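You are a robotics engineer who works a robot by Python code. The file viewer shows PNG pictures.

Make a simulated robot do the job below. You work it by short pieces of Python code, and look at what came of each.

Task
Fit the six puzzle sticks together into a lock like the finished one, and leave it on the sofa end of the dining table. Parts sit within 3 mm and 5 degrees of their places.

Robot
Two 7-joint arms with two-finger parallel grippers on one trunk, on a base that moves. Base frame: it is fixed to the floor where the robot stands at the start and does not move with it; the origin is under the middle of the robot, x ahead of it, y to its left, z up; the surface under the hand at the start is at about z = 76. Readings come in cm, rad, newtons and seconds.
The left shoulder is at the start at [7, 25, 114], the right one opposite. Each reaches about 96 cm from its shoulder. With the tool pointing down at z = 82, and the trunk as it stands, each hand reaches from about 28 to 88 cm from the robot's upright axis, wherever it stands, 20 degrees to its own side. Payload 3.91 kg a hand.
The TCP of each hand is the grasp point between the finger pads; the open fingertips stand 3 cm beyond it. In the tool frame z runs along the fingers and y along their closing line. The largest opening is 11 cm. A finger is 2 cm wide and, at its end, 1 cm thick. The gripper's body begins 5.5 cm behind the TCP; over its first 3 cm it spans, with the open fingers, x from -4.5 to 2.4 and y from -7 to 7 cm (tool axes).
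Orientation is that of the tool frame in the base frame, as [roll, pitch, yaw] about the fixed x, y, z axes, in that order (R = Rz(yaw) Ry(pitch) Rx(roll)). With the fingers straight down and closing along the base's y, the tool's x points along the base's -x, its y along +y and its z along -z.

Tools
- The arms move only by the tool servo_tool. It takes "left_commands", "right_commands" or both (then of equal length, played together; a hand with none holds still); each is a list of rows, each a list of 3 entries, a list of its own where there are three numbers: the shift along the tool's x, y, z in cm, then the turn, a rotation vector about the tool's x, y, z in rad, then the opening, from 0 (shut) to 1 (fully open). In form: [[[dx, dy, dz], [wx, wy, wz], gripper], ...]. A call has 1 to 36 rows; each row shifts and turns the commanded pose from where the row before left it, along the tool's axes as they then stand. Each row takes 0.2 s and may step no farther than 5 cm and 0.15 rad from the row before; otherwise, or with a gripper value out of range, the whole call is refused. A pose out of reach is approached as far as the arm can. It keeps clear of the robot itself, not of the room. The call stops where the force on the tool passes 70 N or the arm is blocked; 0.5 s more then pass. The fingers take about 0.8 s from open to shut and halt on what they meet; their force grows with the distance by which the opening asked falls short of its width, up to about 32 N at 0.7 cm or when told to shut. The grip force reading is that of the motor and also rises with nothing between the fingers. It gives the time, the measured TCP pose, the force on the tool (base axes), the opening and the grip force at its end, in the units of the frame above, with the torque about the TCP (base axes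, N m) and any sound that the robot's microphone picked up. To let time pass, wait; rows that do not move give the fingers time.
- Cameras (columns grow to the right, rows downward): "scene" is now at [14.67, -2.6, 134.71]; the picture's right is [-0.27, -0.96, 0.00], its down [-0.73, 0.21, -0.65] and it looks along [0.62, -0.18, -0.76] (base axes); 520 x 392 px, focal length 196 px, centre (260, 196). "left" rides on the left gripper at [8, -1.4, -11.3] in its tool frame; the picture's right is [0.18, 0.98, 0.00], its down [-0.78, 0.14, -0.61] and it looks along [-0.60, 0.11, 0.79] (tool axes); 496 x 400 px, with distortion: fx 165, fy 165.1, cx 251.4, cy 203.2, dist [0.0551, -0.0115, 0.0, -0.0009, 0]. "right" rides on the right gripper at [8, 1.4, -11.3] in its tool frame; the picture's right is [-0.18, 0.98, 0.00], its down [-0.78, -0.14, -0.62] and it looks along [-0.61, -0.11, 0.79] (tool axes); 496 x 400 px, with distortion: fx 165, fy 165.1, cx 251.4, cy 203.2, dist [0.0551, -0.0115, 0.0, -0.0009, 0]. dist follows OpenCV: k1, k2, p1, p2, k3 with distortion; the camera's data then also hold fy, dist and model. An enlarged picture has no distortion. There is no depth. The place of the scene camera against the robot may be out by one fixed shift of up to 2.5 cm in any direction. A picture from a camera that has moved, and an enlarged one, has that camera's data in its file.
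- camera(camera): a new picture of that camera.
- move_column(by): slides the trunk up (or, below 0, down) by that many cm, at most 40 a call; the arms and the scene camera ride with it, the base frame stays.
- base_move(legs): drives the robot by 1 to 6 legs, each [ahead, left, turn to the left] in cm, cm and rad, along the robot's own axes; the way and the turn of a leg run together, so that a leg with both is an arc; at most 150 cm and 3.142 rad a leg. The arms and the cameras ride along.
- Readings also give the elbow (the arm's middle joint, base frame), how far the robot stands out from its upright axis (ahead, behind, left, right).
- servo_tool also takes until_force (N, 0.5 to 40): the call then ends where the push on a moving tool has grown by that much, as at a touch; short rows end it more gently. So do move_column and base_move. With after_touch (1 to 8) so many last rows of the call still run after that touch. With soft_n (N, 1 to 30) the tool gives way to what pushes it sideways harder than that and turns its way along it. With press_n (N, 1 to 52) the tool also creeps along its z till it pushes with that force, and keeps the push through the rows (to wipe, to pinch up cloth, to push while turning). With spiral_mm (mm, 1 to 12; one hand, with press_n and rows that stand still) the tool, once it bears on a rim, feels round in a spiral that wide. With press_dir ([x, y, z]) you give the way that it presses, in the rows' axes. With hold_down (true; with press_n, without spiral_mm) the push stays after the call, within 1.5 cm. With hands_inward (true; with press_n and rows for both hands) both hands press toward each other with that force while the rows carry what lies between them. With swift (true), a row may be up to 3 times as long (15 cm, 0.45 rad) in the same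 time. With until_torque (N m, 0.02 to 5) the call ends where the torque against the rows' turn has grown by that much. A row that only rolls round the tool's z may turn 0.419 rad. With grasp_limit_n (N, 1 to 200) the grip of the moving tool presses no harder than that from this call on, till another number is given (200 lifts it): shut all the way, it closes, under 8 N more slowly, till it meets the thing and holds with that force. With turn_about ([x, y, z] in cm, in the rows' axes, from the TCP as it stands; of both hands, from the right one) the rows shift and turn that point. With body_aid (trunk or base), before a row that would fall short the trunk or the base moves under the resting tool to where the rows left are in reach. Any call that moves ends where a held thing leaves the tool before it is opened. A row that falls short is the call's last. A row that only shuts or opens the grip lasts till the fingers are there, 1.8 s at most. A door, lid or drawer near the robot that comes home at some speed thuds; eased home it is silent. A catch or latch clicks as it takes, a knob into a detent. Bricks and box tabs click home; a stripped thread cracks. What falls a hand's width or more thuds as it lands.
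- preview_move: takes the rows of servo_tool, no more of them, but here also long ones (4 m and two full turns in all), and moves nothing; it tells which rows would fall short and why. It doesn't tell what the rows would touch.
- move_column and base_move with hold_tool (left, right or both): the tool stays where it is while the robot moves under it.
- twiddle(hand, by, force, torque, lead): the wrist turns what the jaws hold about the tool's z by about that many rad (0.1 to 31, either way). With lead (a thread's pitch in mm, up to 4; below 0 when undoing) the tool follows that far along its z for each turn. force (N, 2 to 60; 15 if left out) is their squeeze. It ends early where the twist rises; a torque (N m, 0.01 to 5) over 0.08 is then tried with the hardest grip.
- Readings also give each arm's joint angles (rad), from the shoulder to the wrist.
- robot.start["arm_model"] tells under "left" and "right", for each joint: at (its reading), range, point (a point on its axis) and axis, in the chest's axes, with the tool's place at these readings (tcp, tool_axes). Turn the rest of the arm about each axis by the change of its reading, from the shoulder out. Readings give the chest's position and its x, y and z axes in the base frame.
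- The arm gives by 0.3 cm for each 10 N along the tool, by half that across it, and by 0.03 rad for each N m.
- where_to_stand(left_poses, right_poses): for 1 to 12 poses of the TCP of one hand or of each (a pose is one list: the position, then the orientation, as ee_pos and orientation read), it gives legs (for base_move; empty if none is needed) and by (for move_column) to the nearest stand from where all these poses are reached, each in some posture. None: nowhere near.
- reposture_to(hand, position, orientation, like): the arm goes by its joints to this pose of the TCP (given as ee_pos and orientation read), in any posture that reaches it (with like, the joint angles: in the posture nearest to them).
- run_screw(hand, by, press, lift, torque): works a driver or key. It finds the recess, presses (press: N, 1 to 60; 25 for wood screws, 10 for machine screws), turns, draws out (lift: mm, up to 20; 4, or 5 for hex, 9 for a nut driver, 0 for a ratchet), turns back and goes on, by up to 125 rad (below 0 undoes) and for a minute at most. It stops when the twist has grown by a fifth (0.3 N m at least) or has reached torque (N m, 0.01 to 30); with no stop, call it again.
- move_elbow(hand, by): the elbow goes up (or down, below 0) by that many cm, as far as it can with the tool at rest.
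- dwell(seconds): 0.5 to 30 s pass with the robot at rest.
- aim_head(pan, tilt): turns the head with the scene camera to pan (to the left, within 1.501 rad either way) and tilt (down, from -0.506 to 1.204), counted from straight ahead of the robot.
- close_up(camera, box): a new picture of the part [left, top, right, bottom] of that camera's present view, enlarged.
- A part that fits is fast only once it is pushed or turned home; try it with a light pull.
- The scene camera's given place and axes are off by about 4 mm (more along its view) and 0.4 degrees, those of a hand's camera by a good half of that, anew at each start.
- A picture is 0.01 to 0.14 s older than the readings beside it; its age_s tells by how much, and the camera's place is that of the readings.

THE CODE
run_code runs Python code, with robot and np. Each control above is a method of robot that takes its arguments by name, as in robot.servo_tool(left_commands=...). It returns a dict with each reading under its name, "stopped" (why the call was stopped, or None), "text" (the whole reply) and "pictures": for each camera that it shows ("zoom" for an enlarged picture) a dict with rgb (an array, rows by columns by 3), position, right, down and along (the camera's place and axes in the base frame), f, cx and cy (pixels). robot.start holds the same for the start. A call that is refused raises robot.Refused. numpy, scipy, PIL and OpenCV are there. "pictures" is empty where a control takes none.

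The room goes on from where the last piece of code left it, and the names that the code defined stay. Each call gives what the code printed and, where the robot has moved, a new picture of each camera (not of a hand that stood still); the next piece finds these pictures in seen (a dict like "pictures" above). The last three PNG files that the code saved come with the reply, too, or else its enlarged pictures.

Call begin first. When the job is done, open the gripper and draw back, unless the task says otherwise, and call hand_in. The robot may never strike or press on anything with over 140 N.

Request:
begin()

```text
The code runs in /workdir/runs/start0.
time: 0.0
left_ee_pos: [67.95, 18.04, 109.21]
left_orientation: [-3.141, -0.001, -3.14]
left_ft_force: [0.3, -0.3, -0.2]
left_moment: [0.03, 0.0, -0.03]
left_grip_width: 11.02
left_gripper_force: 0.1
left_joint angles: [1.874, 0.532, -1.684, 1.353, 1.815, -1.667, 0.82]
left_elbow: [40.73, 43.83, 124.62]
right_ee_pos: [45.98, -19.94, 103.82]
right_orientation: [-3.142, -0.003, -3.142]
right_ft_force: [0.4, -0.1, 0.4]
right_moment: [-0.03, -0.06, 0.01]
right_grip_width: 11.01
right_gripper_force: 0.1
right_joint angles: [1.332, 0.794, -1.014, 2.162, -1.499, 1.983, -1.806]
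right_elbow: [35.8, -52.37, 108.62]
trunk travel left (down, up): [-57.5, 36.5]
robot x, y, heading: [-0.01, 0.16, 0.002]
stands out: [73.5, 29.0, 51.3, 60.5]
chest position: [0.51, 0.01, 114.05]
chest axes: [[1.0, 0.0, -0.0042], [0.0, 1.0, 0.0003], [0.0042, -0.0003, 1.0]]
head pan, tilt: [-0.276, 0.862]
at 0 s; pictures: scene, right, left
```

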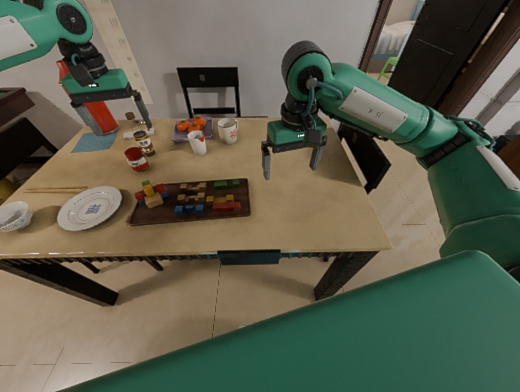

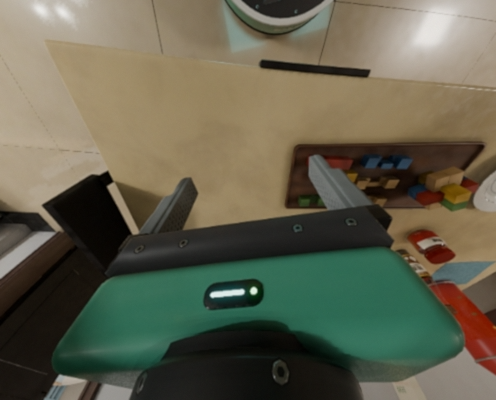

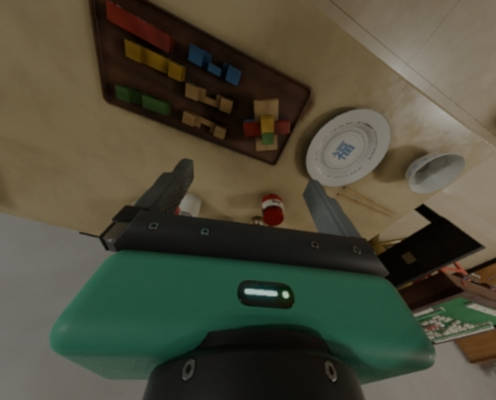

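```python
print(robot.start.keys())
print(robot.start['arm_model'])
for k,v in robot.start['pictures'].items():
    print(k,{a:b for a,b in v.items() if a!='rgb'})
r=robot.close_up(camera='scene',box=[120,160,260,240])
r=robot.close_up(camera='left',box=[90,0,250,150])
r=robot.close_up(camera='left',box=[225,85,310,165])
print(r['text'])
```

```text
dict_keys(['stopped', 'text', 'time', 'left_ee_pos', 'left_orientation', 'left_ft_force', 'left_moment', 'left_grip_width', 'left_gripper_force', 'left_joint angles', 'left_elbow', 'right_ee_pos', 'right_orientation', 'right_ft_force', 'right_moment', 'right_grip_width', 'right_gripper_force', 'right_joint angles', 'right_elbow', 'trunk travel left (down, up)', 'robot x, y, heading', 'stands out', 'chest position', 'chest axes', 'head pan, tilt', 'pictures', 'arm_model'])
{'left': {'at': [1.87466, 0.53163, -1.68389, 1.3528, 1.81444, -1.66627, 0.81961], 'range': [[-1.15192, 2.96706], [-0.40143, 2.56563], [-2.56563, 2.56563], [0.03491, 2.51327], [-2.86234, 2.86234], [-2.00713, 2.00713], [-3.00197, 3.00197]], 'point': [[6.52, 17.47, 0.06], [6.52, 25.03, 0.05], [16.38, 31.11, 3.19], [40.41, 43.6, 10.6], [49.84, 36.36, 12.28], [66.94, 18.08, 14.82], [66.98, 18.07, 9.32]], 'axis': [[0.0, -1.0, 0.0003], [-0.3032, 0.0003, 0.9529], [-0.8214, -0.507, -0.2613], [0.2468, 0.097, -0.9642], [-0.6797, 0.7265, -0.1009], [-0.7299, -0.6836, -0.0053], [-0.0077, 0.0004, 1.0]], 'slides': [False, False, False, False, False, False, False], 'tcp': [67.08, 18.07, -4.18], 'tool_axes': [[-1.0, -0.0014, -0.0077], [-0.0014, 1.0, -0.0004], [0.0077, -0.0004, -1.0]]}, 'right': {'at': [1.33134, 0.79343, -1.01316, 2.16176, -1.49959, 1.982, -1.80607], 'range': [[-1.15192, 2.96706], [-0.40143, 2.56563], [-2.56563, 2.56563], [0.03491, 2.51327], [-2.86234, 2.86234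], [-2.00713, 2.00713], [-3.00197, 3.00197]], 'point': [[6.52, -17.41, 0.07], [6.52, -24.97, 0.07], [14.71, -33.52, -1.89], [35.23, -52.29, -5.72], [39.65, -42.25, -0.83], [44.95, -19.82, 9.26], [44.99, -19.83, 3.76]], 'axis': [[0.0, -1.0, 0.0003], [-0.2332, -0.0003, -0.9724], [0.6821, -0.7128, -0.1634], [-0.1688, -0.3709, 0.9132], [0.2107, 0.8915, 0.401], [-0.9724, 0.2331, -0.0073], [0.0074, -0.0003, -1.0]], 'slides': [False, False, False, False, False, False, False], 'tcp': [45.09, -19.83, -9.74], 'tool_axes': [[-1.0, 0.0, -0.0074], [0.0, 1.0, -0.0003], [0.0074, -0.0003, -1.0]]}}
scene {'position': array([ 14.67,  -2.6 , 134.71]), 'right': array([-2.718e-01, -9.623e-01,  9.000e-04]), 'down': array([-0.7334,  0.2066, -0.6476]), 'along': array([ 0.623 , -0.1767, -0.762 ]), 'f': 195.9, 'cx': 260.0, 'cy': 196.0, 'age_s': 0.031}
right {'position': array([ 37.93, -18.42, 115.16]), 'right': array([1.78e-01, 9.84e-01, 4.00e-04]), 'down': array([ 0.7761, -0.1407,  0.6147]), 'along': array([ 0.605 , -0.1092, -0.7887]), 'f': 165.0, 'cx': 251.4, 'cy': 203.2, 'fy': 165.1, 'dist': array([ 0.0551, -0.0115,  0.    , -0.0009,  0.    ]), 'model': 'radial', 'age_s': 0.019}
left {'position': array([ 60.06,  16.52, 120.57]), 'right': array([-0.1792,  0.9838,  0.0017]), 'down': array([0.777 , 0.1405, 0.6137]), 'along': array([ 0.6034,  0.1114, -0.7896]), 'f': 165.0, 'cx': 251.4, 'cy': 203.2, 'fy': 165.1, 'dist': array([ 0.0551, -0.0115,  0.    , -0.0009,  0.    ]), 'model': 'radial', 'age_s': 0.046}
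5.09 times; it has an f, cx and cy of its own
at 0 s; pictures: 002_zoom.png, 003_zoom.png, 004_zoom.png
```

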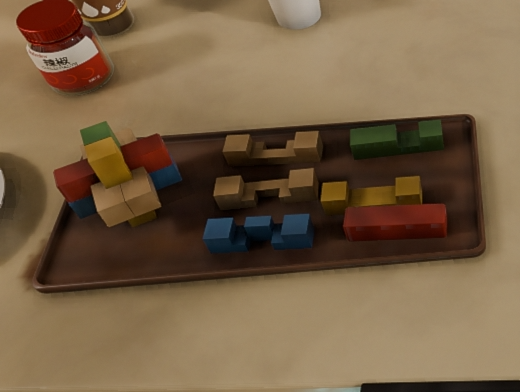

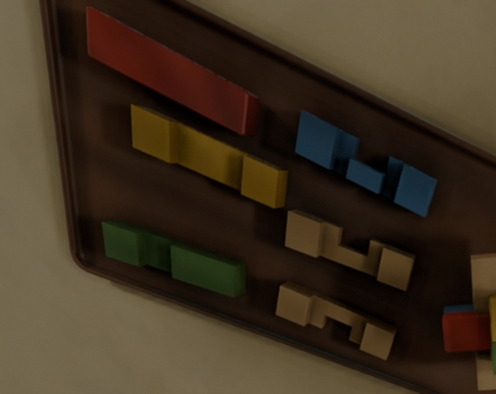

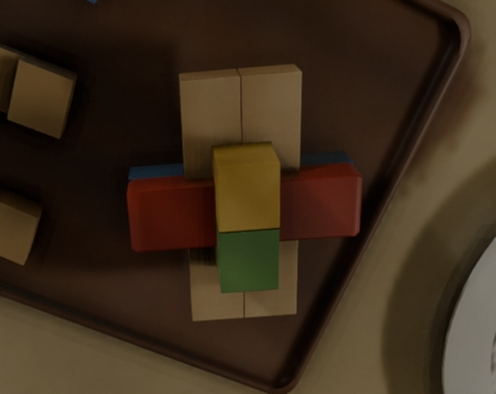

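```python
from PIL import Image, ImageDraw
import cv2, os, json, pickle
from scipy.spatial.transform import Rotation as Rot
np.set_printoptions(precision=3,suppress=True,linewidth=160)
def save(img,name,scale=1):
    im=Image.fromarray(np.asarray(img).astype(np.uint8))
    if scale!=1: im=im.resize((int(im.width*scale),int(im.height*scale)),Image.LANCZOS)
    im.save(name)
ims=[]
for pan,tilt in [(1.4,0.35),(0.6,0.35),(-0.4,0.35),(-1.4,0.35)]:
    r=robot.aim_head(pan=pan,tilt=tilt)
    p=r['pictures'].get('scene') or robot.camera(camera='scene')['pictures']['scene']
    ims.append(p['rgb'])
save(np.vstack([np.hstack(ims[:2]),np.hstack(ims[2:])]),'room.png',1.5)
r=robot.aim_head(pan=0,tilt=0.86)
print(r['text'])
```

```text
time: 8.9
left_ee_pos: [67.98, 18.04, 109.21]
left_orientation: [-3.141, -0.003, -3.14]
left_ft_force: [0.2, 0.4, 0.0]
left_moment: [-0.01, 0.0, 0.01]
left_grip_width: 11.02
left_gripper_force: 0.0
left_joint angles: [1.874, 0.531, -1.684, 1.351, 1.815, -1.667, 0.819]
left_elbow: [40.91, 43.27, 124.42]
right_ee_pos: [46.0, -19.95, 103.83]
right_orientation: [-3.142, -0.003, -3.142]
right_ft_force: [-0.3, 0.2, 0.0]
right_moment: [0.0, -0.02, -0.01]
right_grip_width: 11.01
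right_gripper_force: 0.0
right_joint angles: [1.332, 0.792, -1.012, 2.161, -1.499, 1.983, -1.806]
right_elbow: [35.8, -52.37, 108.62]
trunk travel left (down, up): [-57.5, 36.5]
robot x, y, heading: [-0.01, 0.16, 0.002]
stands out: [73.6, 29.0, 51.3, 60.5]
chest position: [0.51, 0.01, 114.05]
chest axes: [[1.0, 0.0, -0.0042], [0.0, 1.0, 0.0003], [0.0042, -0.0003, 1.0]]
head pan, tilt: [0.0, 0.86]
at 9 s; pictures: scene, room.png
```

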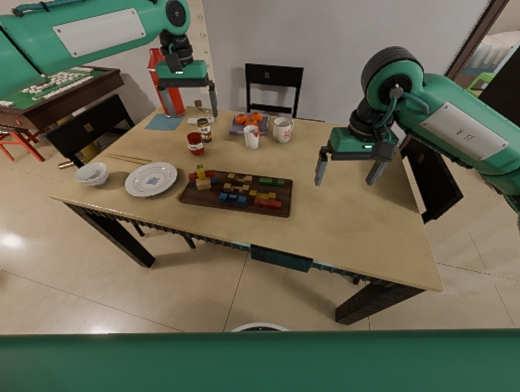

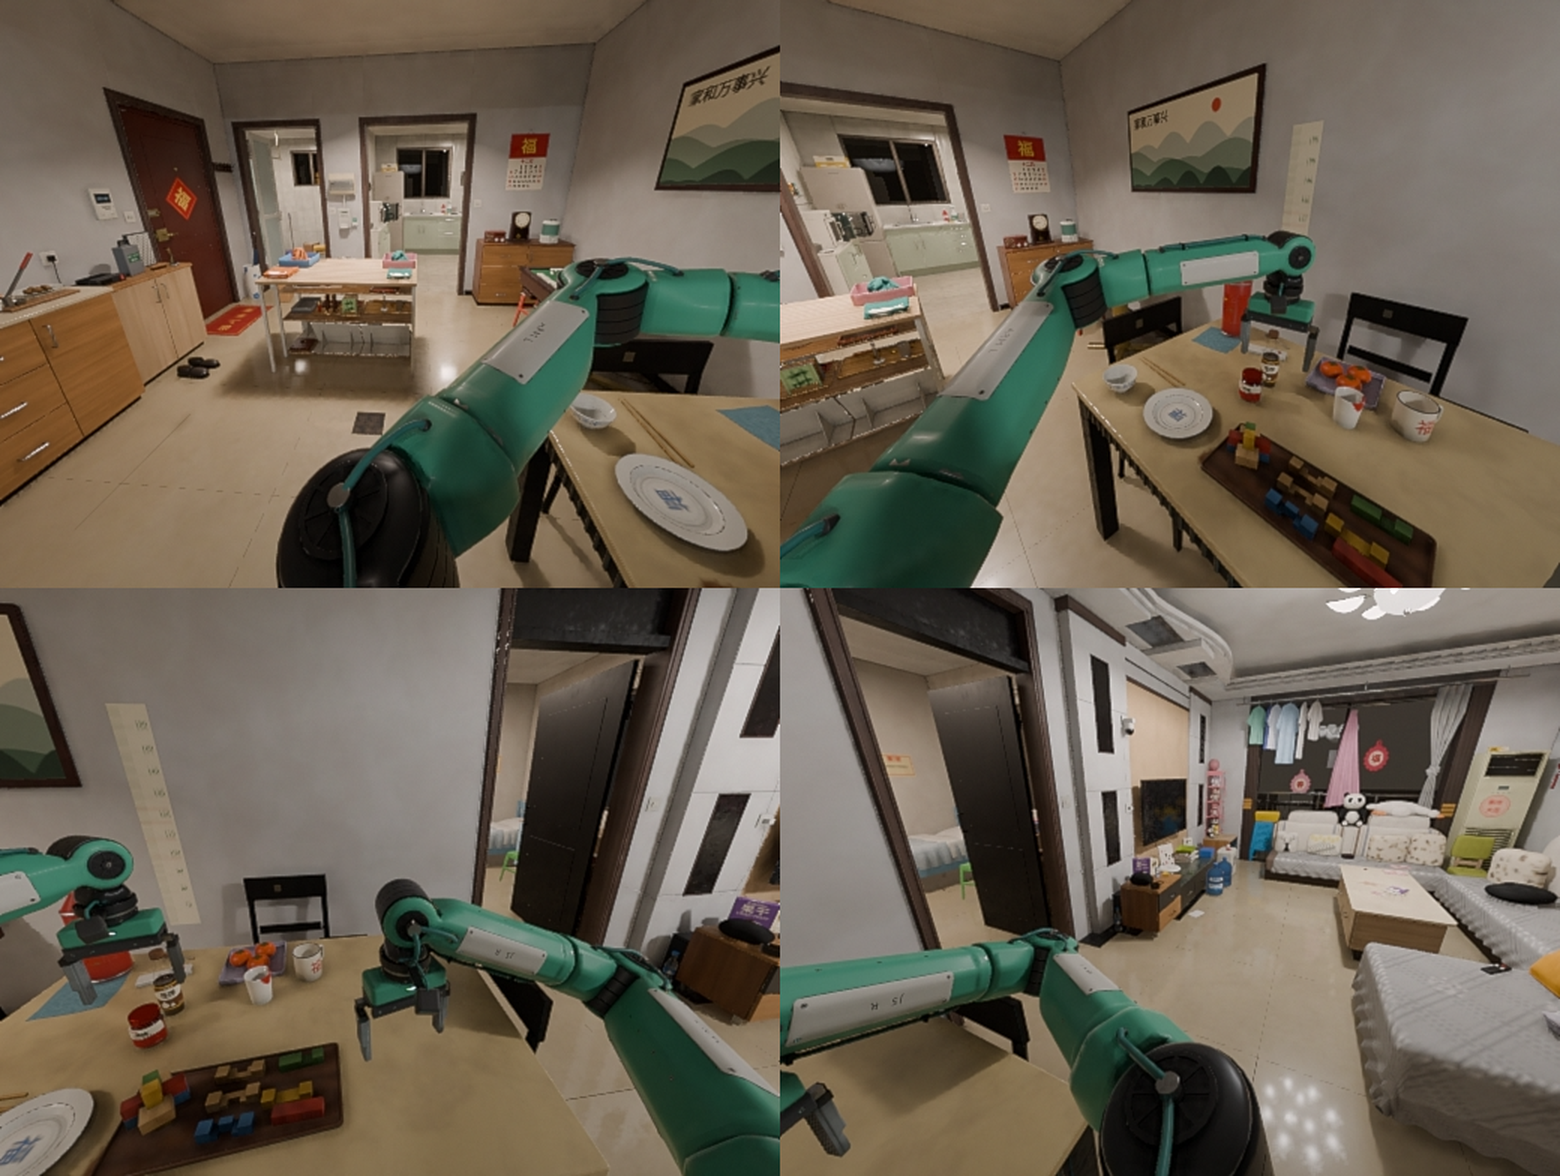

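```python
def ray(p,u,v):
    if 'dist' in p and p.get('dist') is not None:
        K=np.array([[p['f'],0,p['cx']],[0,p.get('fy',p['f']),p['cy']],[0,0,1.]])
        xy=cv2.undistortPoints(np.array([[[u,v]]],float),K,np.array(p['dist'],float))[0,0]
    else:
        xy=np.array([(u-p['cx'])/p['f'],(v-p['cy'])/p['f']])
    d=xy[0]*np.array(p['right'])+xy[1]*np.array(p['down'])+np.array(p['along'])
    return np.array(p['position'],float),d/np.linalg.norm(d)
def onz(p,u,v,z):
    o,d=ray(p,u,v); return o+d*(z-o[2])/d[2]
def proj(p,X):
    X=np.atleast_2d(np.array(X,float))-np.array(p['position'])
    c=np.stack([X@np.array(p['right']),X@np.array(p['down']),X@np.array(p['along'])],1)
    x=c[:,0]/c[:,2]; y=c[:,1]/c[:,2]
    if 'dist' in p and p.get('dist') is not None:
        k1,k2,p1,p2,k3=p['dist']; r2=x*x+y*y; s=1+k1*r2+k2*r2**2+k3*r2**3
        x,y=x*s+2*p1*x*y+p2*(r2+2*x*x), y*s+p1*(r2+2*y*y)+2*p2*x*y
    return np.stack([p['cx']+p['f']*x,p['cy']+p.get('fy',p['f'])*y],1)
p=seen['scene']
for n,(u,v) in dict(nearR=(443,290),nearL=(50,196),farR=(398,135),trayNR=(289,217),trayFR=(293,179),trayNL=(179,201),red=(267,202),blue=(232,198),green=(272,180),yellow=(262,194),lock=(203,180),chairL=(250,246),chairR=(312,258)).items():
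    print(n,onz(p,u,v,76))
print(r.keys())
```

```text
nearR [ 30.518 -51.147  76.   ]
nearL [65.049 82.692 76.   ]
farR [107.912 -73.915  76.   ]
trayNR [ 55.076 -10.476  76.   ]
trayFR [ 74.515 -14.042  76.   ]
trayNL [62.505 31.2   76.   ]
red [62.003 -2.7   76.   ]
blue [64.005 10.914 76.   ]
green [73.917 -5.092 76.   ]
yellow [66.071 -0.809 76.   ]
lock [73.926 24.105 76.   ]
chairL [43.791  3.22  76.   ]
chairR [ 39.773 -16.138  76.   ]
dict_keys(['stopped', 'text', 'time', 'left_ee_pos', 'left_orientation', 'left_ft_force', 'left_moment', 'left_grip_width', 'left_gripper_force', 'left_joint angles', 'left_elbow', 'right_ee_pos', 'right_orientation', 'right_ft_force', 'right_moment', 'right_grip_width', 'right_gripper_force', 'right_joint angles', 'right_elbow', 'trunk travel left (down, up)', 'robot x, y, heading', 'stands out', 'chest position', 'chest axes', 'head pan, tilt', 'pictures'])
at 9 s; pictures: none, as the robot has not moved
```

```python
S={'last':r}
def Rof(rpy): return Rot.from_euler('xyz',rpy).as_matrix()
def rpy(R): return Rot.from_matrix(R).as_euler('xyz').tolist()
def upd(r):
    if 'left_ee_pos' in r: S['last']=r
    return r
def pose(h,r=None):
    r=r or S['last']
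    return np.array(r[h+'_ee_pos'],float),Rof(r[h+'_orientation'])
G={'left':1.0,'right':1.0}
def Rz(a): return Rot.from_rotvec([0,0,a]).as_matrix()
RD=np.diag([-1.,1,-1])
def rows_to(p0,R0,p1,R1,g,step=4.0,astep=0.12,n=None):
    rv=Rot.from_matrix(R0.T@R1).as_rotvec()
    if n is None: n=max(1,int(np.ceil(max(np.linalg.norm(p1-p0)/step,np.linalg.norm(rv)/astep))))
    rows=[];R=R0.copy()
    for i in range(n):
        rows.append([(R.T@((p1-p0)/n)).tolist(),(rv/n).tolist(),float(g)])
        R=R@Rot.from_rotvec(rv/n).as_matrix()
    return rows
def brief(r,h):
    print(h,'t',r['time'],'pos',r[h+'_ee_pos'],'rpy',r[h+'_orientation'],'F',r[h+'_ft_force'],'M',r[h+'_moment'],'w',r[h+'_grip_width'],'gf',r[h+'_gripper_force'],'stop',r['stopped'])
def move(h,p1,R1=None,g=None,step=4.0,astep=0.12,quiet=False,**kw):
    p0,R0=pose(h)
    if R1 is None: R1=R0
    if g is not None: G[h]=g
    rows=rows_to(p0,R0,np.array(p1,float),R1,G[h],step,astep)
    while rows:
        r=upd(robot.servo_tool(**{h+'_commands':rows[:36]},**kw)); rows=rows[36:]
        if r['stopped']: break
    if not quiet: brief(r,h)
    return r
def prev(h,p1,R1):
    p0,R0=pose(h)
    rows=rows_to(p0,R0,np.array(p1,float),R1,G[h],12,0.4)
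    r=robot.preview_move(**{h+'_commands':rows}); print(r['text']); return r
TA=np.radians(-14.5)
prev('right',[68,-4,92],Rz(TA)@RD)
r=move('right',[68,-4,92],Rz(TA)@RD)
print(r['text'])
```

```text
every row is in reach
right t 11.1 pos [68.24, -3.94, 91.98] rpy [-3.138, 0.006, 2.888] F [-0.4, -0.7, 0.6] M [0.01, 0.04, -0.02] w 11.01 gf 0.1 stop None
time: 11.1
left_ee_pos: [67.93, 18.08, 109.24]
left_orientation: [-3.141, -0.003, -3.14]
left_ft_force: [-0.2, -0.9, -0.6]
left_moment: [0.0, 0.03, 0.0]
left_grip_width: 11.02
left_gripper_force: 0.1
left_joint angles: [1.874, 0.532, -1.684, 1.354, 1.815, -1.667, 0.82]
left_elbow: [40.71, 43.7, 124.39]
right_ee_pos: [68.24, -3.94, 91.98]
right_orientation: [-3.138, 0.006, 2.888]
right_ft_force: [-0.4, -0.7, 0.6]
right_moment: [0.01, 0.04, -0.02]
right_grip_width: 11.01
right_gripper_force: 0.1
right_joint angles: [1.452, 0.274, -1.447, 1.283, -1.716, 1.625, -1.894]
right_elbow: [45.77, -33.89, 109.96]
right joints allow a turn about the tool's z of: [5.061, -1.047]
trunk travel left (down, up): [-57.5, 36.5]
robot x, y, heading: [-0.01, 0.16, 0.002]
stands out: [73.5, 29.0, 51.4, 41.6]
chest position: [0.55, 0.06, 114.1]
chest axes: [[1.0, -0.0001, -0.0046], [0.0001, 1.0, -0.0002], [0.0046, 0.0002, 1.0]]
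head pan, tilt: [0.0, 0.86]
at 11 s; pictures: scene, right
```

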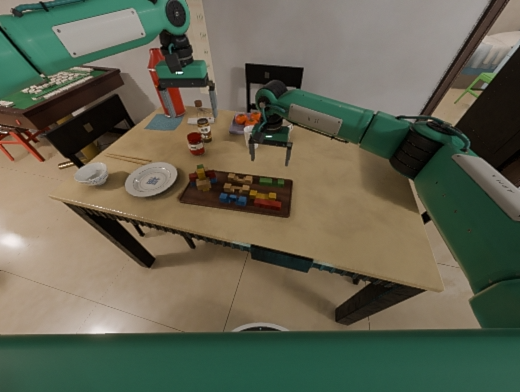

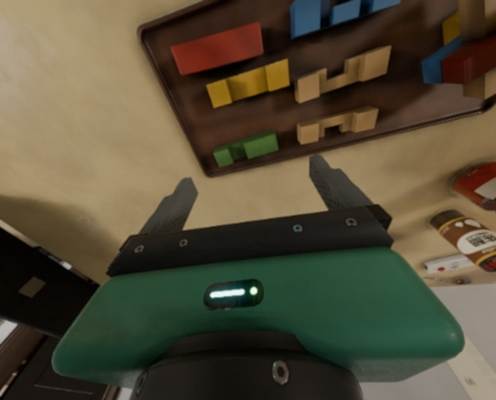

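```python
def zoom(cam,u,v,w=83):
    W,H=(520,392) if cam=='scene' else (496,400)
    h=w*H/W
    l=min(max(0,u-w/2),W-w); t=min(max(0,v-h/2),H-h)
    r=robot.close_up(camera=cam,box=[int(round(l)),int(round(t)),int(round(l+w)),int(round(t+h))])
    return r['pictures']['zoom']
def gam(im,g=0.7): return (255*(im/255.)**g).astype(np.uint8)
def sheet(ps,name,cols=3,scale=1,g=0.7):
    ims=[gam(p['rgb'] if isinstance(p,dict) else p,g) for p in ps]
    H=max(i.shape[0] for i in ims); W=max(i.shape[1] for i in ims)
    rows=(len(ims)+cols-1)//cols
    out=np.zeros((rows*H,cols*W,3),np.uint8)
    for k,i in enumerate(ims): out[(k//cols)*H:(k//cols)*H+i.shape[0],(k%cols)*W:(k%cols)*W+i.shape[1]]=i
    save(out,name,scale)
V1=[zoom('right',*a) for a in [(218,48,110),(248,82,100),(246,148,83),(343,25,120),(343,72,110),(338,125,100)]]
sheet(V1,'v1.png')
for p in V1: print({a:b for a,b in p.items() if a!='rgb'},p['rgb'].shape)
```

```text
{'position': array([ 60.55,  -0.66, 103.49]), 'right': array([ 0.416,  0.909, -0.001]), 'down': array([ 0.715, -0.326,  0.619]), 'along': array([ 0.563, -0.258, -0.785]), 'f': 766.9, 'cx': 397.2, 'cy': 886.6, 'age_s': 0.046} (394, 496, 3)
{'position': array([ 60.55,  -0.66, 103.49]), 'right': array([ 0.416,  0.909, -0.001]), 'down': array([ 0.715, -0.326,  0.619]), 'along': array([ 0.563, -0.258, -0.785]), 'f': 832.0, 'cx': 264.4, 'cy': 788.9, 'age_s': 0.046} (394, 496, 3)
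{'position': array([ 60.55,  -0.66, 103.49]), 'right': array([ 0.416,  0.909, -0.001]), 'down': array([ 0.715, -0.326,  0.619]), 'along': array([ 0.563, -0.258, -0.785]), 'f': 977.9, 'cx': 279.4, 'cy': 520.0, 'age_s': 0.046} (394, 496, 3)
{'position': array([ 60.55,  -0.66, 103.49]), 'right': array([ 0.416,  0.909, -0.001]), 'down': array([ 0.715, -0.326,  0.619]), 'along': array([ 0.563, -0.258, -0.785]), 'f': 712.7, 'cx': -130.6, 'cy': 832.1, 'age_s': 0.046} (394, 496, 3)
{'position': array([ 60.55,  -0.66, 103.49]), 'right': array([ 0.416,  0.909, -0.001]), 'down': array([ 0.715, -0.326,  0.619]), 'along': array([ 0.563, -0.258, -0.785]), 'f': 773.6, 'cx': -164.8, 'cy': 786.0, 'age_s': 0.046} (394, 496, 3)
{'position': array([ 60.55,  -0.66, 103.49]), 'right': array([ 0.416,  0.909, -0.001]), 'down': array([ 0.715, -0.326,  0.619]), 'along': array([ 0.563, -0.258, -0.785]), 'f': 832.5, 'cx': -176.7, 'cy': 580.9, 'age_s': 0.046} (394, 496, 3)
at 11 s; pictures: v1.png
```

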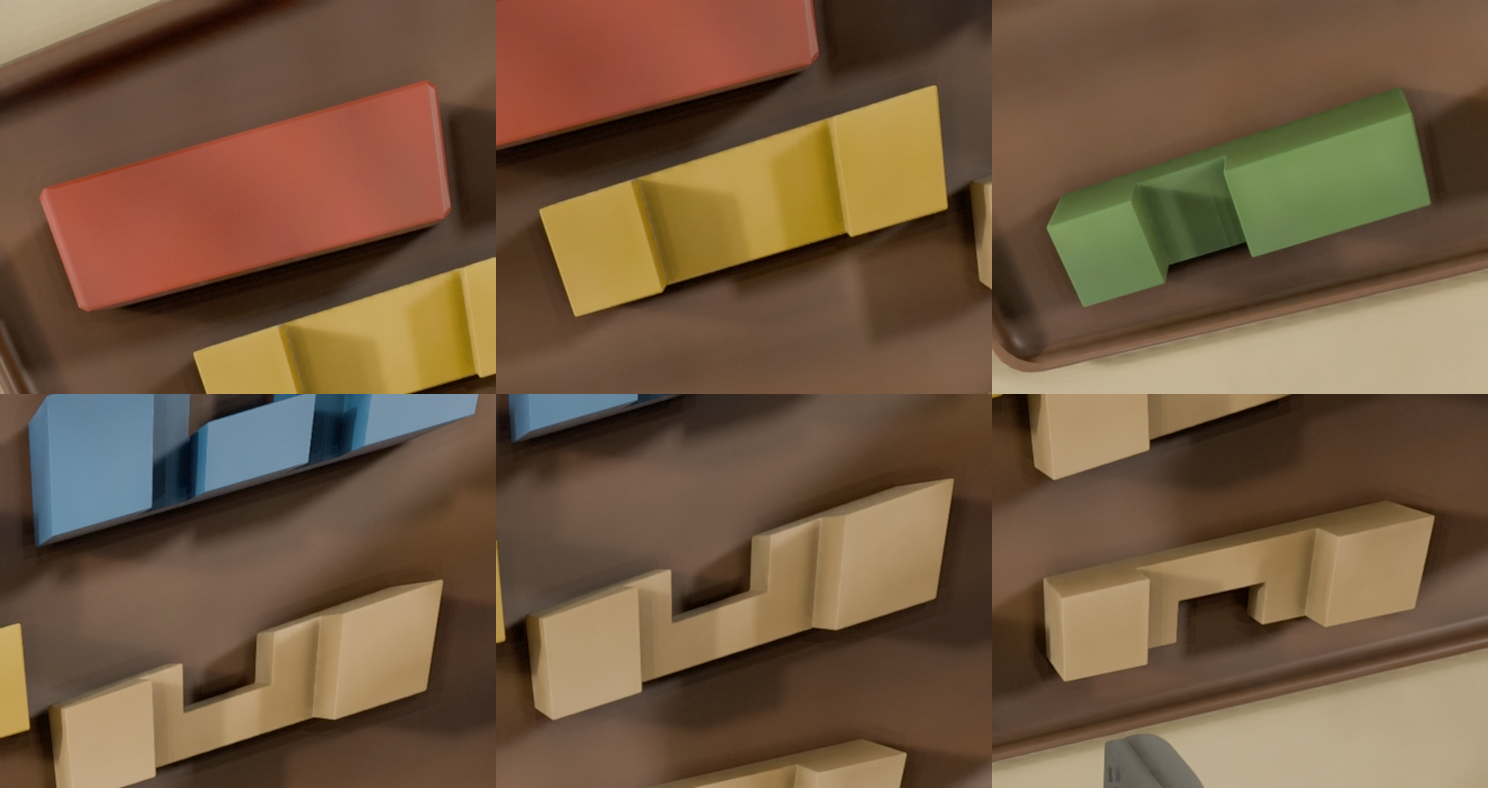

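```python
r=move('left',[60,42,110],RD)
r=move('right',[73,4,89],Rz(TA)@RD)
pA=robot.camera(camera='right')['pictures']['right']
pts=[[63.5,10.5,78],[67.7,9,78],[73,8,78],[61,-2.5,78],[65,-1.5,78],[72,-4,78]]
uv=proj(pA,pts); print(uv)
V2=[zoom('right',u,v,120) for u,v in uv]
sheet(V2,'v2.png')
```

```text
left t 13.8 pos [59.8, 41.99, 110.04] rpy [-3.141, -0.003, -3.14] F [-0.2, 0.0, 0.2] M [-0.02, 0.02, -0.03] w 11.02 gf 0.1 stop None
right t 15.5 pos [73.12, 4.11, 89.21] rpy [3.137, -0.001, 2.891] F [-0.1, -0.8, -0.2] M [0.02, -0.02, -0.01] w 11.01 gf 0.2 stop None
[[270.044  26.197]
 [270.612  86.782]
 [277.526 136.59 ]
 [144.316  69.612]
 [178.727 106.602]
 [197.775 165.667]]
at 16 s; pictures: scene, right, left, v2.png
```

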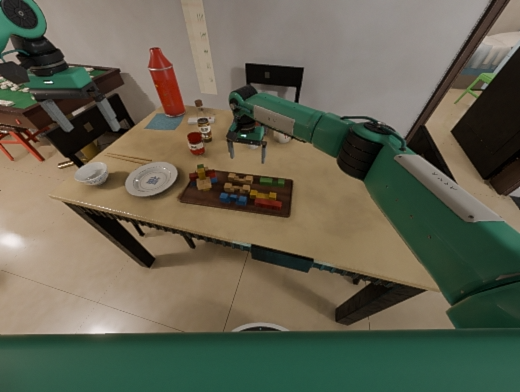

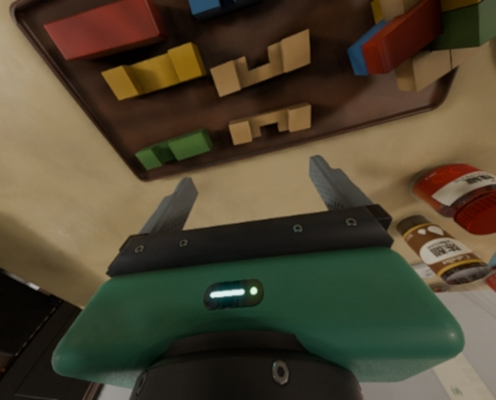

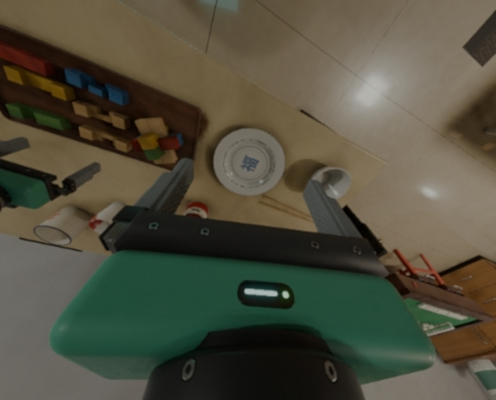

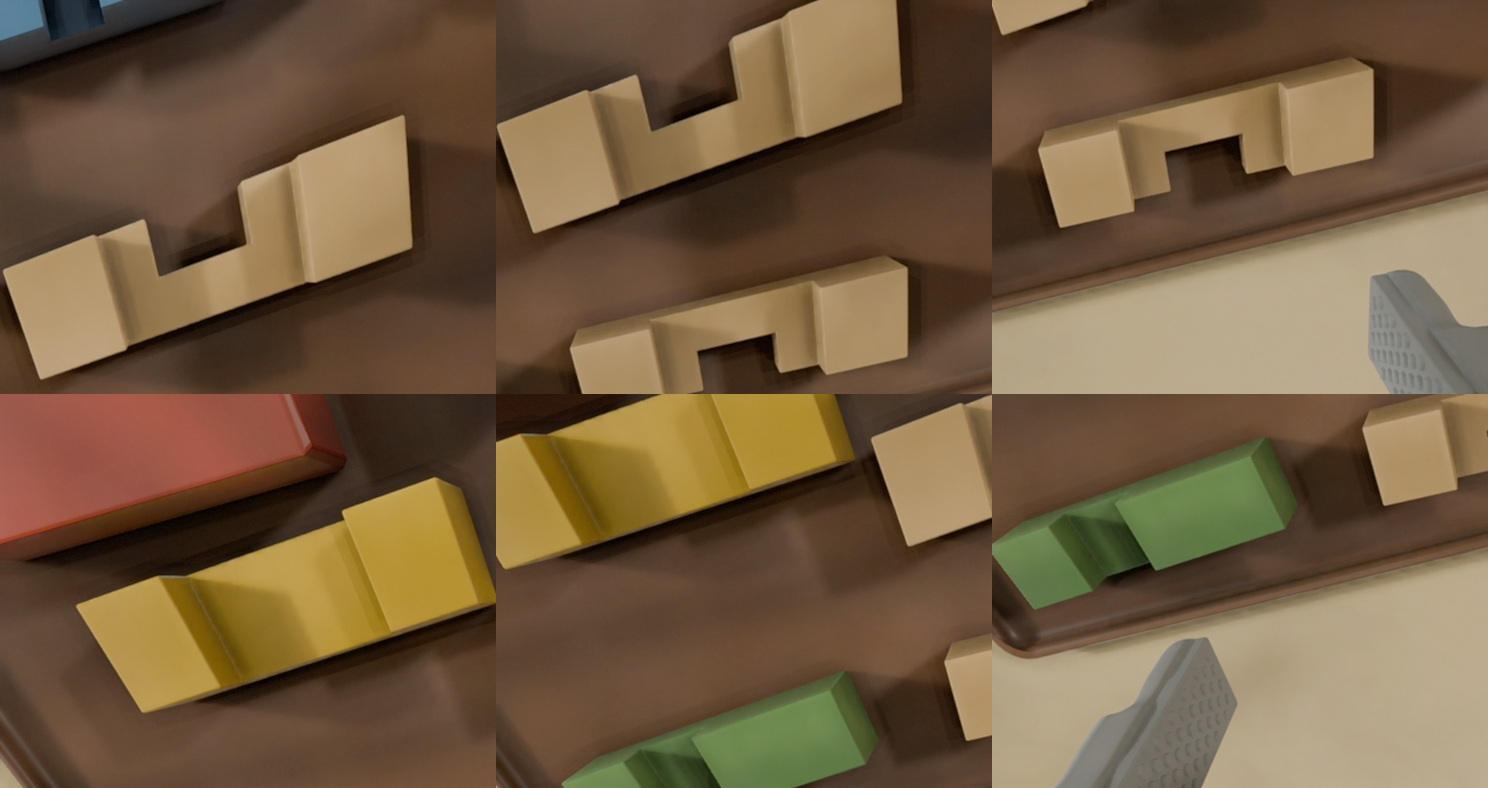

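```python
for u,v in [(262,62),(270,124),(152,72),(175,150),(100,30),(225,5),(415,40)]: print(onz(pA,u,v,78.5))
r=move('right',[64,6,90],Rz(TA)@RD)
pB=robot.camera(camera='right')['pictures']['right']
pts=[[62,7,78],[67,6,78],[72,5,78],[59,-4.5,78],[63,-4,78],[71,20.5,80]]
uv=proj(pB,pts); print(uv)
V3=[zoom('right',u,v,120) for u,v in uv]
sheet(V3,'v3.png')
```

```text
[65.438  8.871 78.5  ]
[71.044  7.631 78.5  ]
[61.544 -1.715 78.5  ]
[68.763 -5.132 78.5  ]
[57.502 -3.713 78.5  ]
[60.804  7.351 78.5  ]
[70.189 22.333 78.5  ]
right t 16.7 pos [63.73, 6.04, 90.06] rpy [3.135, 0.0, 2.891] F [0.5, 0.0, 0.1] M [-0.03, -0.01, -0.05] w 11.01 gf 0.0 stop None
[[251.985 133.354]
 [259.537 167.615]
 [265.431 194.168]
 [168.503 148.129]
 [189.747 170.601]
 [373.082 156.613]]
at 17 s; pictures: scene, right, v3.png
```

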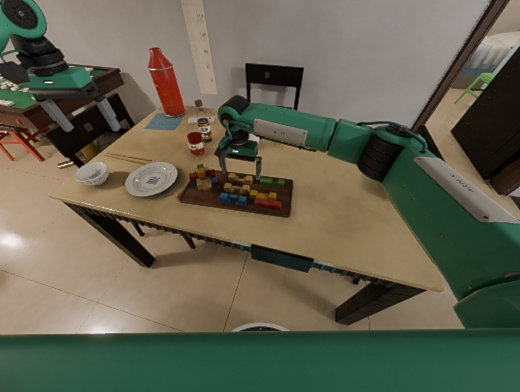

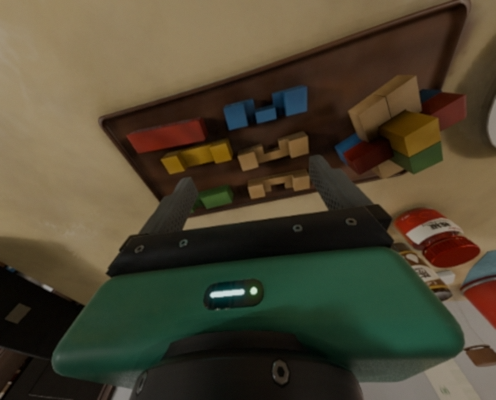

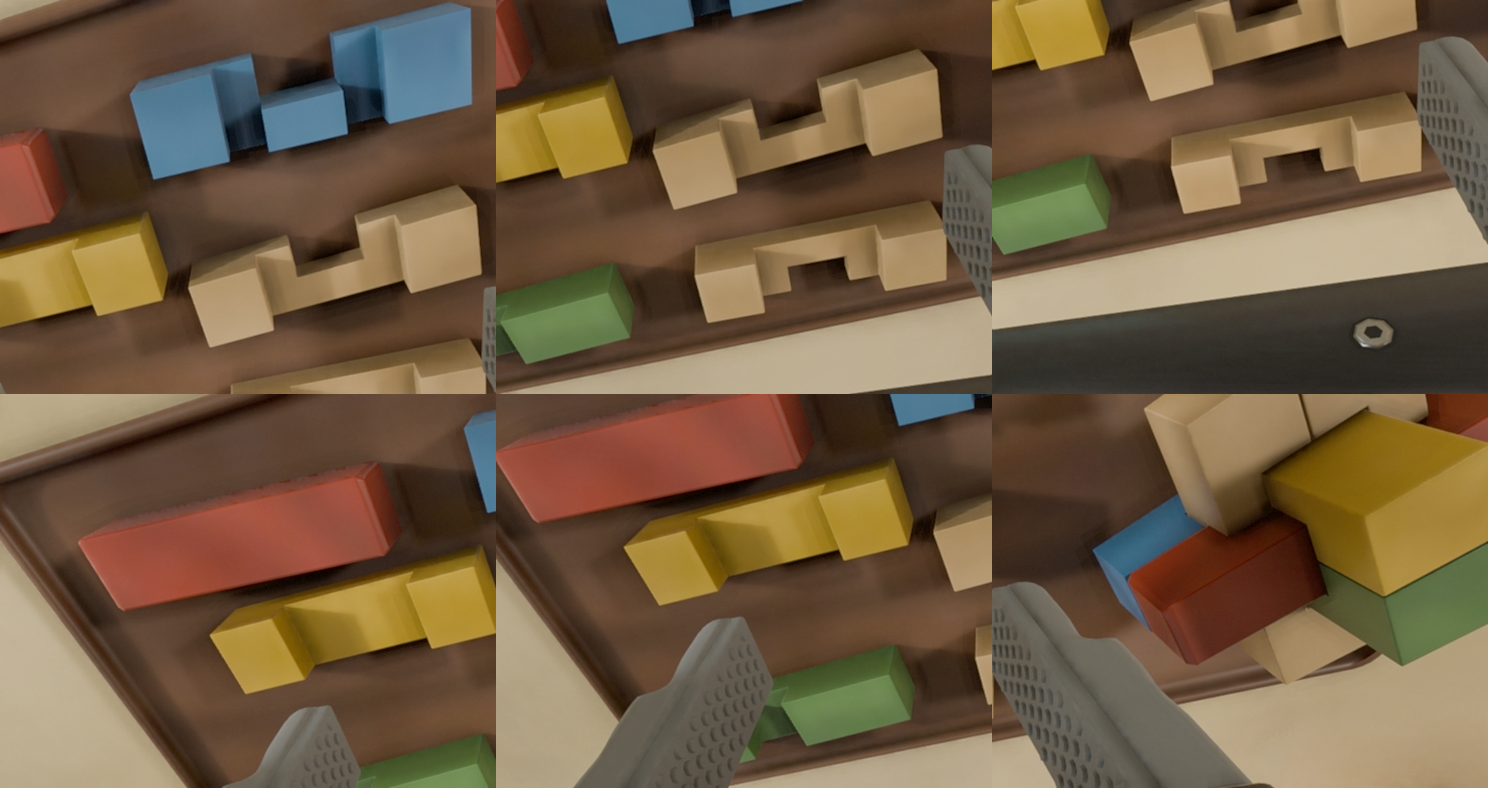

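```python
def tri(obs):
    A=np.zeros((3,3));b=np.zeros(3);L=[]
    for p,u,v in obs:
        o,d=ray(p,u,v); M=np.eye(3)-np.outer(d,d); A+=M;b+=M@o;L.append((o,M))
    X=np.linalg.solve(A,b)
    return X,[round(float(np.linalg.norm(M@(X-o))),3) for o,M in L]
a=[(41,222),(141,193),(145,298),(57,324),(347,122),(456,86),(440,204),(340,235)]
b=[(4,270),(96,236),(127,346),(42,378),(299,155),(403,116),(412,248),(314,281)]
c=[(192,288),(262,268),(274,329),(211,346),(401,229),(477,205),(481,274),(411,292)]
P=[]
for i in range(8):
    X,e=tri([(V1[4],*a[i]),(V2[0],*b[i]),(V3[0],*c[i])]);P.append(X);print(X,e)
P=np.array(P)
for i,j in [(0,1),(1,2),(2,3),(3,0),(4,5),(5,6),(0,5),(3,6),(1,4),(2,7)]: print(i,j,np.linalg.norm(P[i]-P[j]))
```

```text
[63.765  3.906 78.526] [0.163, 0.026, 0.187]
[64.169  6.357 78.562] [0.092, 0.089, 0.173]
[66.445  5.964 78.626] [0.029, 0.026, 0.046]
[66.093  3.605 78.626] [0.051, 0.033, 0.06]
[64.84  11.135 78.722] [0.089, 0.042, 0.077]
[65.202 13.543 78.609] [0.039, 0.029, 0.064]
[67.533 13.185 78.659] [0.036, 0.03, 0.013]
[67.156 10.828 78.659] [0.026, 0.028, 0.023]
0 1 2.484833287351056
1 2 2.3101500228905327
2 3 2.3845721075134922
3 0 2.3499580691853144
4 5 2.4377698653861106
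5 6 2.3583905322570966
0 5 9.744081981594238
3 6 9.687614658740259
1 4 4.827110830512608
2 7 4.916025378292988
at 17 s; pictures: none, as the robot has not moved
```

```python
import time
src='''
import numpy as np, cv2
from scipy.spatial.transform import Rotation as Rot
from scipy.ndimage import map_coordinates, gaussian_filter
from scipy.optimize import least_squares
# piece frame: x along stick, z = face with the main notch (up on the tray), y across. 
DIM=dict(a=2.36,L=9.6,n4=4.86,n2=2.46,d=0.02,ch=0.12)
def cuts(kind,D):
    n4,n2,d=D['n4']/2,D['n2']/2,D['d']; B=9
    if kind=='red': return []
    if kind=='yellow': return [([-n4,-B,-d],[n4,B,B])]
    if kind=='wood': return [([-n4,-B,-d],[n4,B,B]),([-n2,-d,-B],[n2,B,B])]
    if kind=='green': return [([-n4,-B,-d],[-n4+2*n2,B,B])]
    if kind=='blue':
        m=D.get('m',n2-2*(n2-n4/2)*1.0)
        return [([-n4,-B,-d],[-m,B,B]),([m,-B,-d],[n4,B,B]),([-n2,-d,-B],[n2,B,B])]
def model(kind,D=None):
    D=D or DIM
    h=np.array([D['L']/2,D['a']/2,D['a']/2]); C=cuts(kind,D)
    g=[np.unique(np.round(np.clip([-h[k],h[k]]+[c[j][k] for c in C for j in (0,1)],-h[k],h[k]),9)) for k in range(3)]
    occ=np.zeros([len(x)+1 for x in g],bool); boxes=[]
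    for i in range(len(g[0])-1):
      for j in range(len(g[1])-1):
        for k in range(len(g[2])-1):
            lo=np.array([g[0][i],g[1][j],g[2][k]]);hi=np.array([g[0][i+1],g[1][j+1],g[2][k+1]]);c=(lo+hi)/2
            if not any(np.all(c>np.array(a))and np.all(c<np.array(b)) for a,b in C):
                occ[i+1,j+1,k+1]=True;boxes.append((lo,hi))
    E=[]
    for ax in range(3):
        o=[k for k in range(3) if k!=ax]; oc=np.moveaxis(occ,ax,0)
        for j in range(len(g[o[0]])):
          for k in range(len(g[o[1]])):
            for i in range(len(g[ax])-1):
                q=oc[i+1,j:j+2,k:k+2]; n=q.sum()
                if n in(1,3) or (n==2 and q[0,0]==q[1,1]):
                    a=np.zeros(3);a[o[0]]=g[o[0]][j];a[o[1]]=g[o[1]][k];b=a.copy();a[ax]=g[ax][i];b[ax]=g[ax][i+1]
                    E.append((a,b,n))
    return np.array(boxes),E
def samples(kind,D=None,D0=None,sp=0.2):
    _,E=model(kind,D); E0=E if D0 is None else model(kind,D0)[1]
    P=[];T=[];N=[]
    for (a,b,n),(a0,b0,_) in zip(E,E0):
        l=np.linalg.norm(b0-a0)
        if l<0.4: continue
        m=max(1,int((l-0.25)/sp)); t=(0.125+(np.arange(m)+0.5)/m*(l-0.25))/l
        P.append(a+t[:,None]*(b-a));T.append(np.tile((b-a)/np.linalg.norm(b-a),(m,1)));N+= [n]*m
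    return np.vstack(P),np.vstack(T),np.array(N)
def hidden(X,o,solids,eps=0.03):
    hid=np.zeros(len(X),bool)
    for boxes,R,t in solids:
        Xl=(X-t)@R; ol=(o-t)@R; d=ol-Xl; d/=np.linalg.norm(d,axis=1)[:,None]; d=np.where(abs(d)<1e-9,1e-9,d)
        t1=(boxes[None,:,0]-Xl[:,None])/d[:,None]; t2=(boxes[None,:,1]-Xl[:,None])/d[:,None]
        tn=np.maximum(np.minimum(t1,t2).max(2),eps); tf=np.maximum(t1,t2).min(2)
        hid|=(tf>tn+1e-4).any(1)
    return hid
def camR(p):
    M=np.stack([p['right'],p['down'],p['along']],1).astype(float); U,_,Vt=np.linalg.svd(M); return U@Vt
def pj(p,X,R=None,o=None):
    if R is None: R=camR(p)
    if o is None: o=np.array(p['position'],float)
    c=(X-o)@R
    x=c[:,0]/c[:,2]; y=c[:,1]/c[:,2]
    if p.get('dist') is not None:
        k1,k2,p1,p2,k3=p['dist']; r2=x*x+y*y; s=1+k1*r2+k2*r2**2+k3*r2**3
        x,y=x*s+2*p1*x*y+p2*(r2+2*x*x), y*s+p1*(r2+2*y*y)+2*p2*x*y
    return np.stack([p['cx']+p['f']*x,p['cy']+p.get('fy',p['f'])*y],1)
OFF=0.5
def search(p,uv,nrm,rng,thr=2.0):
    if '_sm' not in p: p['_sm']=gaussian_filter(255*(p['rgb']/255.)**0.8,(0.8,0.8,0))
    im=p['_sm'];H,W=im.shape[:2]
    s=np.arange(-rng-1,rng+1.01,0.5); tg=np.stack([-nrm[:,1],nrm[:,0]],1)
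    prof=0
    for k in (-2,0,2):
        Q=uv[:,None]+s[None,:,None]*nrm[:,None]+k*tg[:,None]-OFF
        prof=prof+np.stack([map_coordinates(im[...,c],[Q[...,1],Q[...,0]],order=1,mode='nearest') for c in range(3)],-1)/3
    g=np.linalg.norm(prof[:,2:]-prof[:,:-2],axis=2); s=s[1:-1]
    pk=np.zeros_like(g,bool); pk[:,1:-1]=(g[:,1:-1]>=g[:,:-2])&(g[:,1:-1]>g[:,2:])
    sc=np.where(pk,np.sqrt(g)*np.exp(-0.5*(s/(0.8*rng))**2),0); i=np.clip(sc.argmax(1),1,len(s)-2); r=np.arange(len(g))
    a,b,c=g[r,i-1],g[r,i],g[r,i+1]; den=a-2*b+c
    off=s[i]+0.5*np.clip(np.where(abs(den)>1e-9,0.5*(a-c)/np.where(abs(den)>1e-9,den,1),0),-1,1)
    ok=(sc.max(1)>0)&(b>thr)&(uv[:,0]>4)&(uv[:,0]<W-4)&(uv[:,1]>4)&(uv[:,1]<H-4)
    return off,ok,b
'''
open('/workdir/runs/start0/bf.py','w').write(src)
import importlib,sys
sys.path.insert(0,'/workdir/runs/start0')
import bf; importlib.reload(bf)
def mk(xdir,zdir):
    x=np.array(xdir,float);x/=np.linalg.norm(x);z=np.array(zdir,float);z-=x*(z@x);z/=np.linalg.norm(z);return np.stack([x,np.cross(z,x),z],1)
def overlay(p,objs,scale=1,extra=[],g=0.7):
    im=Image.fromarray(gam(p['rgb'],g)); 
    if scale!=1: im=im.resize((int(im.width*scale),int(im.height*scale)),Image.BICUBIC)
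    d=ImageDraw.Draw(im)
    sol=[(bf.model(k)[0],R,t) for k,R,t in objs]+extra
    for k,R,t in objs:
        P,T,N=bf.samples(k); X=P@R.T+t; h=bf.hidden(X,np.array(p['position']),sol)
        for u,v in bf.pj(p,X[~h])*scale: d.rectangle([u-0.8,v-0.8,u+0.3,v+0.3],fill=(0,255,255) if k!='blue' else (255,255,0))
    return np.array(im)
def lying(pa,pb,z=77.4):
    pa=np.array(pa,float);pb=np.array(pb,float);d=pb-pa;d[2]=0;c=(pa+pb)/2;c[2]=z
    return mk(d,[0,0,1]),c
def mid(p,a,b,z=78.6): return (onz(p,*a,z)+onz(p,*b,z))/2
OB={}
OB['w1']=('wood',)+lying((P[0]+P[3])/2,(P[5]+P[6])/2)
OB['w2']=('wood',)+lying(mid(V2[2],(382,68),(381,158)),mid(V2[2],(47,148),(68,227)))
OB['yellow']=('yellow',)+lying(mid(V1[1],(45,210),(81,316)),mid(V1[1],(441,86),(451,208)))
OB['green']=('green',)+lying(mid(V1[2],(56,229),(92,306)),mid(V1[2],(419,110),(439,204)))
OB['red']=('red',)+lying(mid(V1[0],(41,190),(84,311)),mid(V1[0],(435,80),(448,215)))
OB['blue']=('blue',)+lying(mid(V3[0],(136,104),(153,179)),mid(V3[0],(471,23),(471,104)))
for k,v in OB.items(): print(k,v[2],np.degrees(np.arctan2(v[1][1,0],v[1][0,0])))
ol=list(OB.values())
sheet([overlay(p,ol) for p in [V1[0],V1[1],V1[2],V3[0],V2[0],V2[2]]],'o.png',g=1)
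```

```text
w1 [65.648  8.56  77.4  ] 81.48735144788824
w2 [71.266  7.504 77.4  ] -102.51025007382738
yellow [61.707 -1.653 77.4  ] 79.33713643931374
green [68.839 -5.442 77.4  ] 82.93639480964039
red [57.65  -3.376 77.4  ] 76.62170849509519
blue [60.27   9.571 77.4  ] 77.49513494621918
at 17 s; pictures: o.png
```

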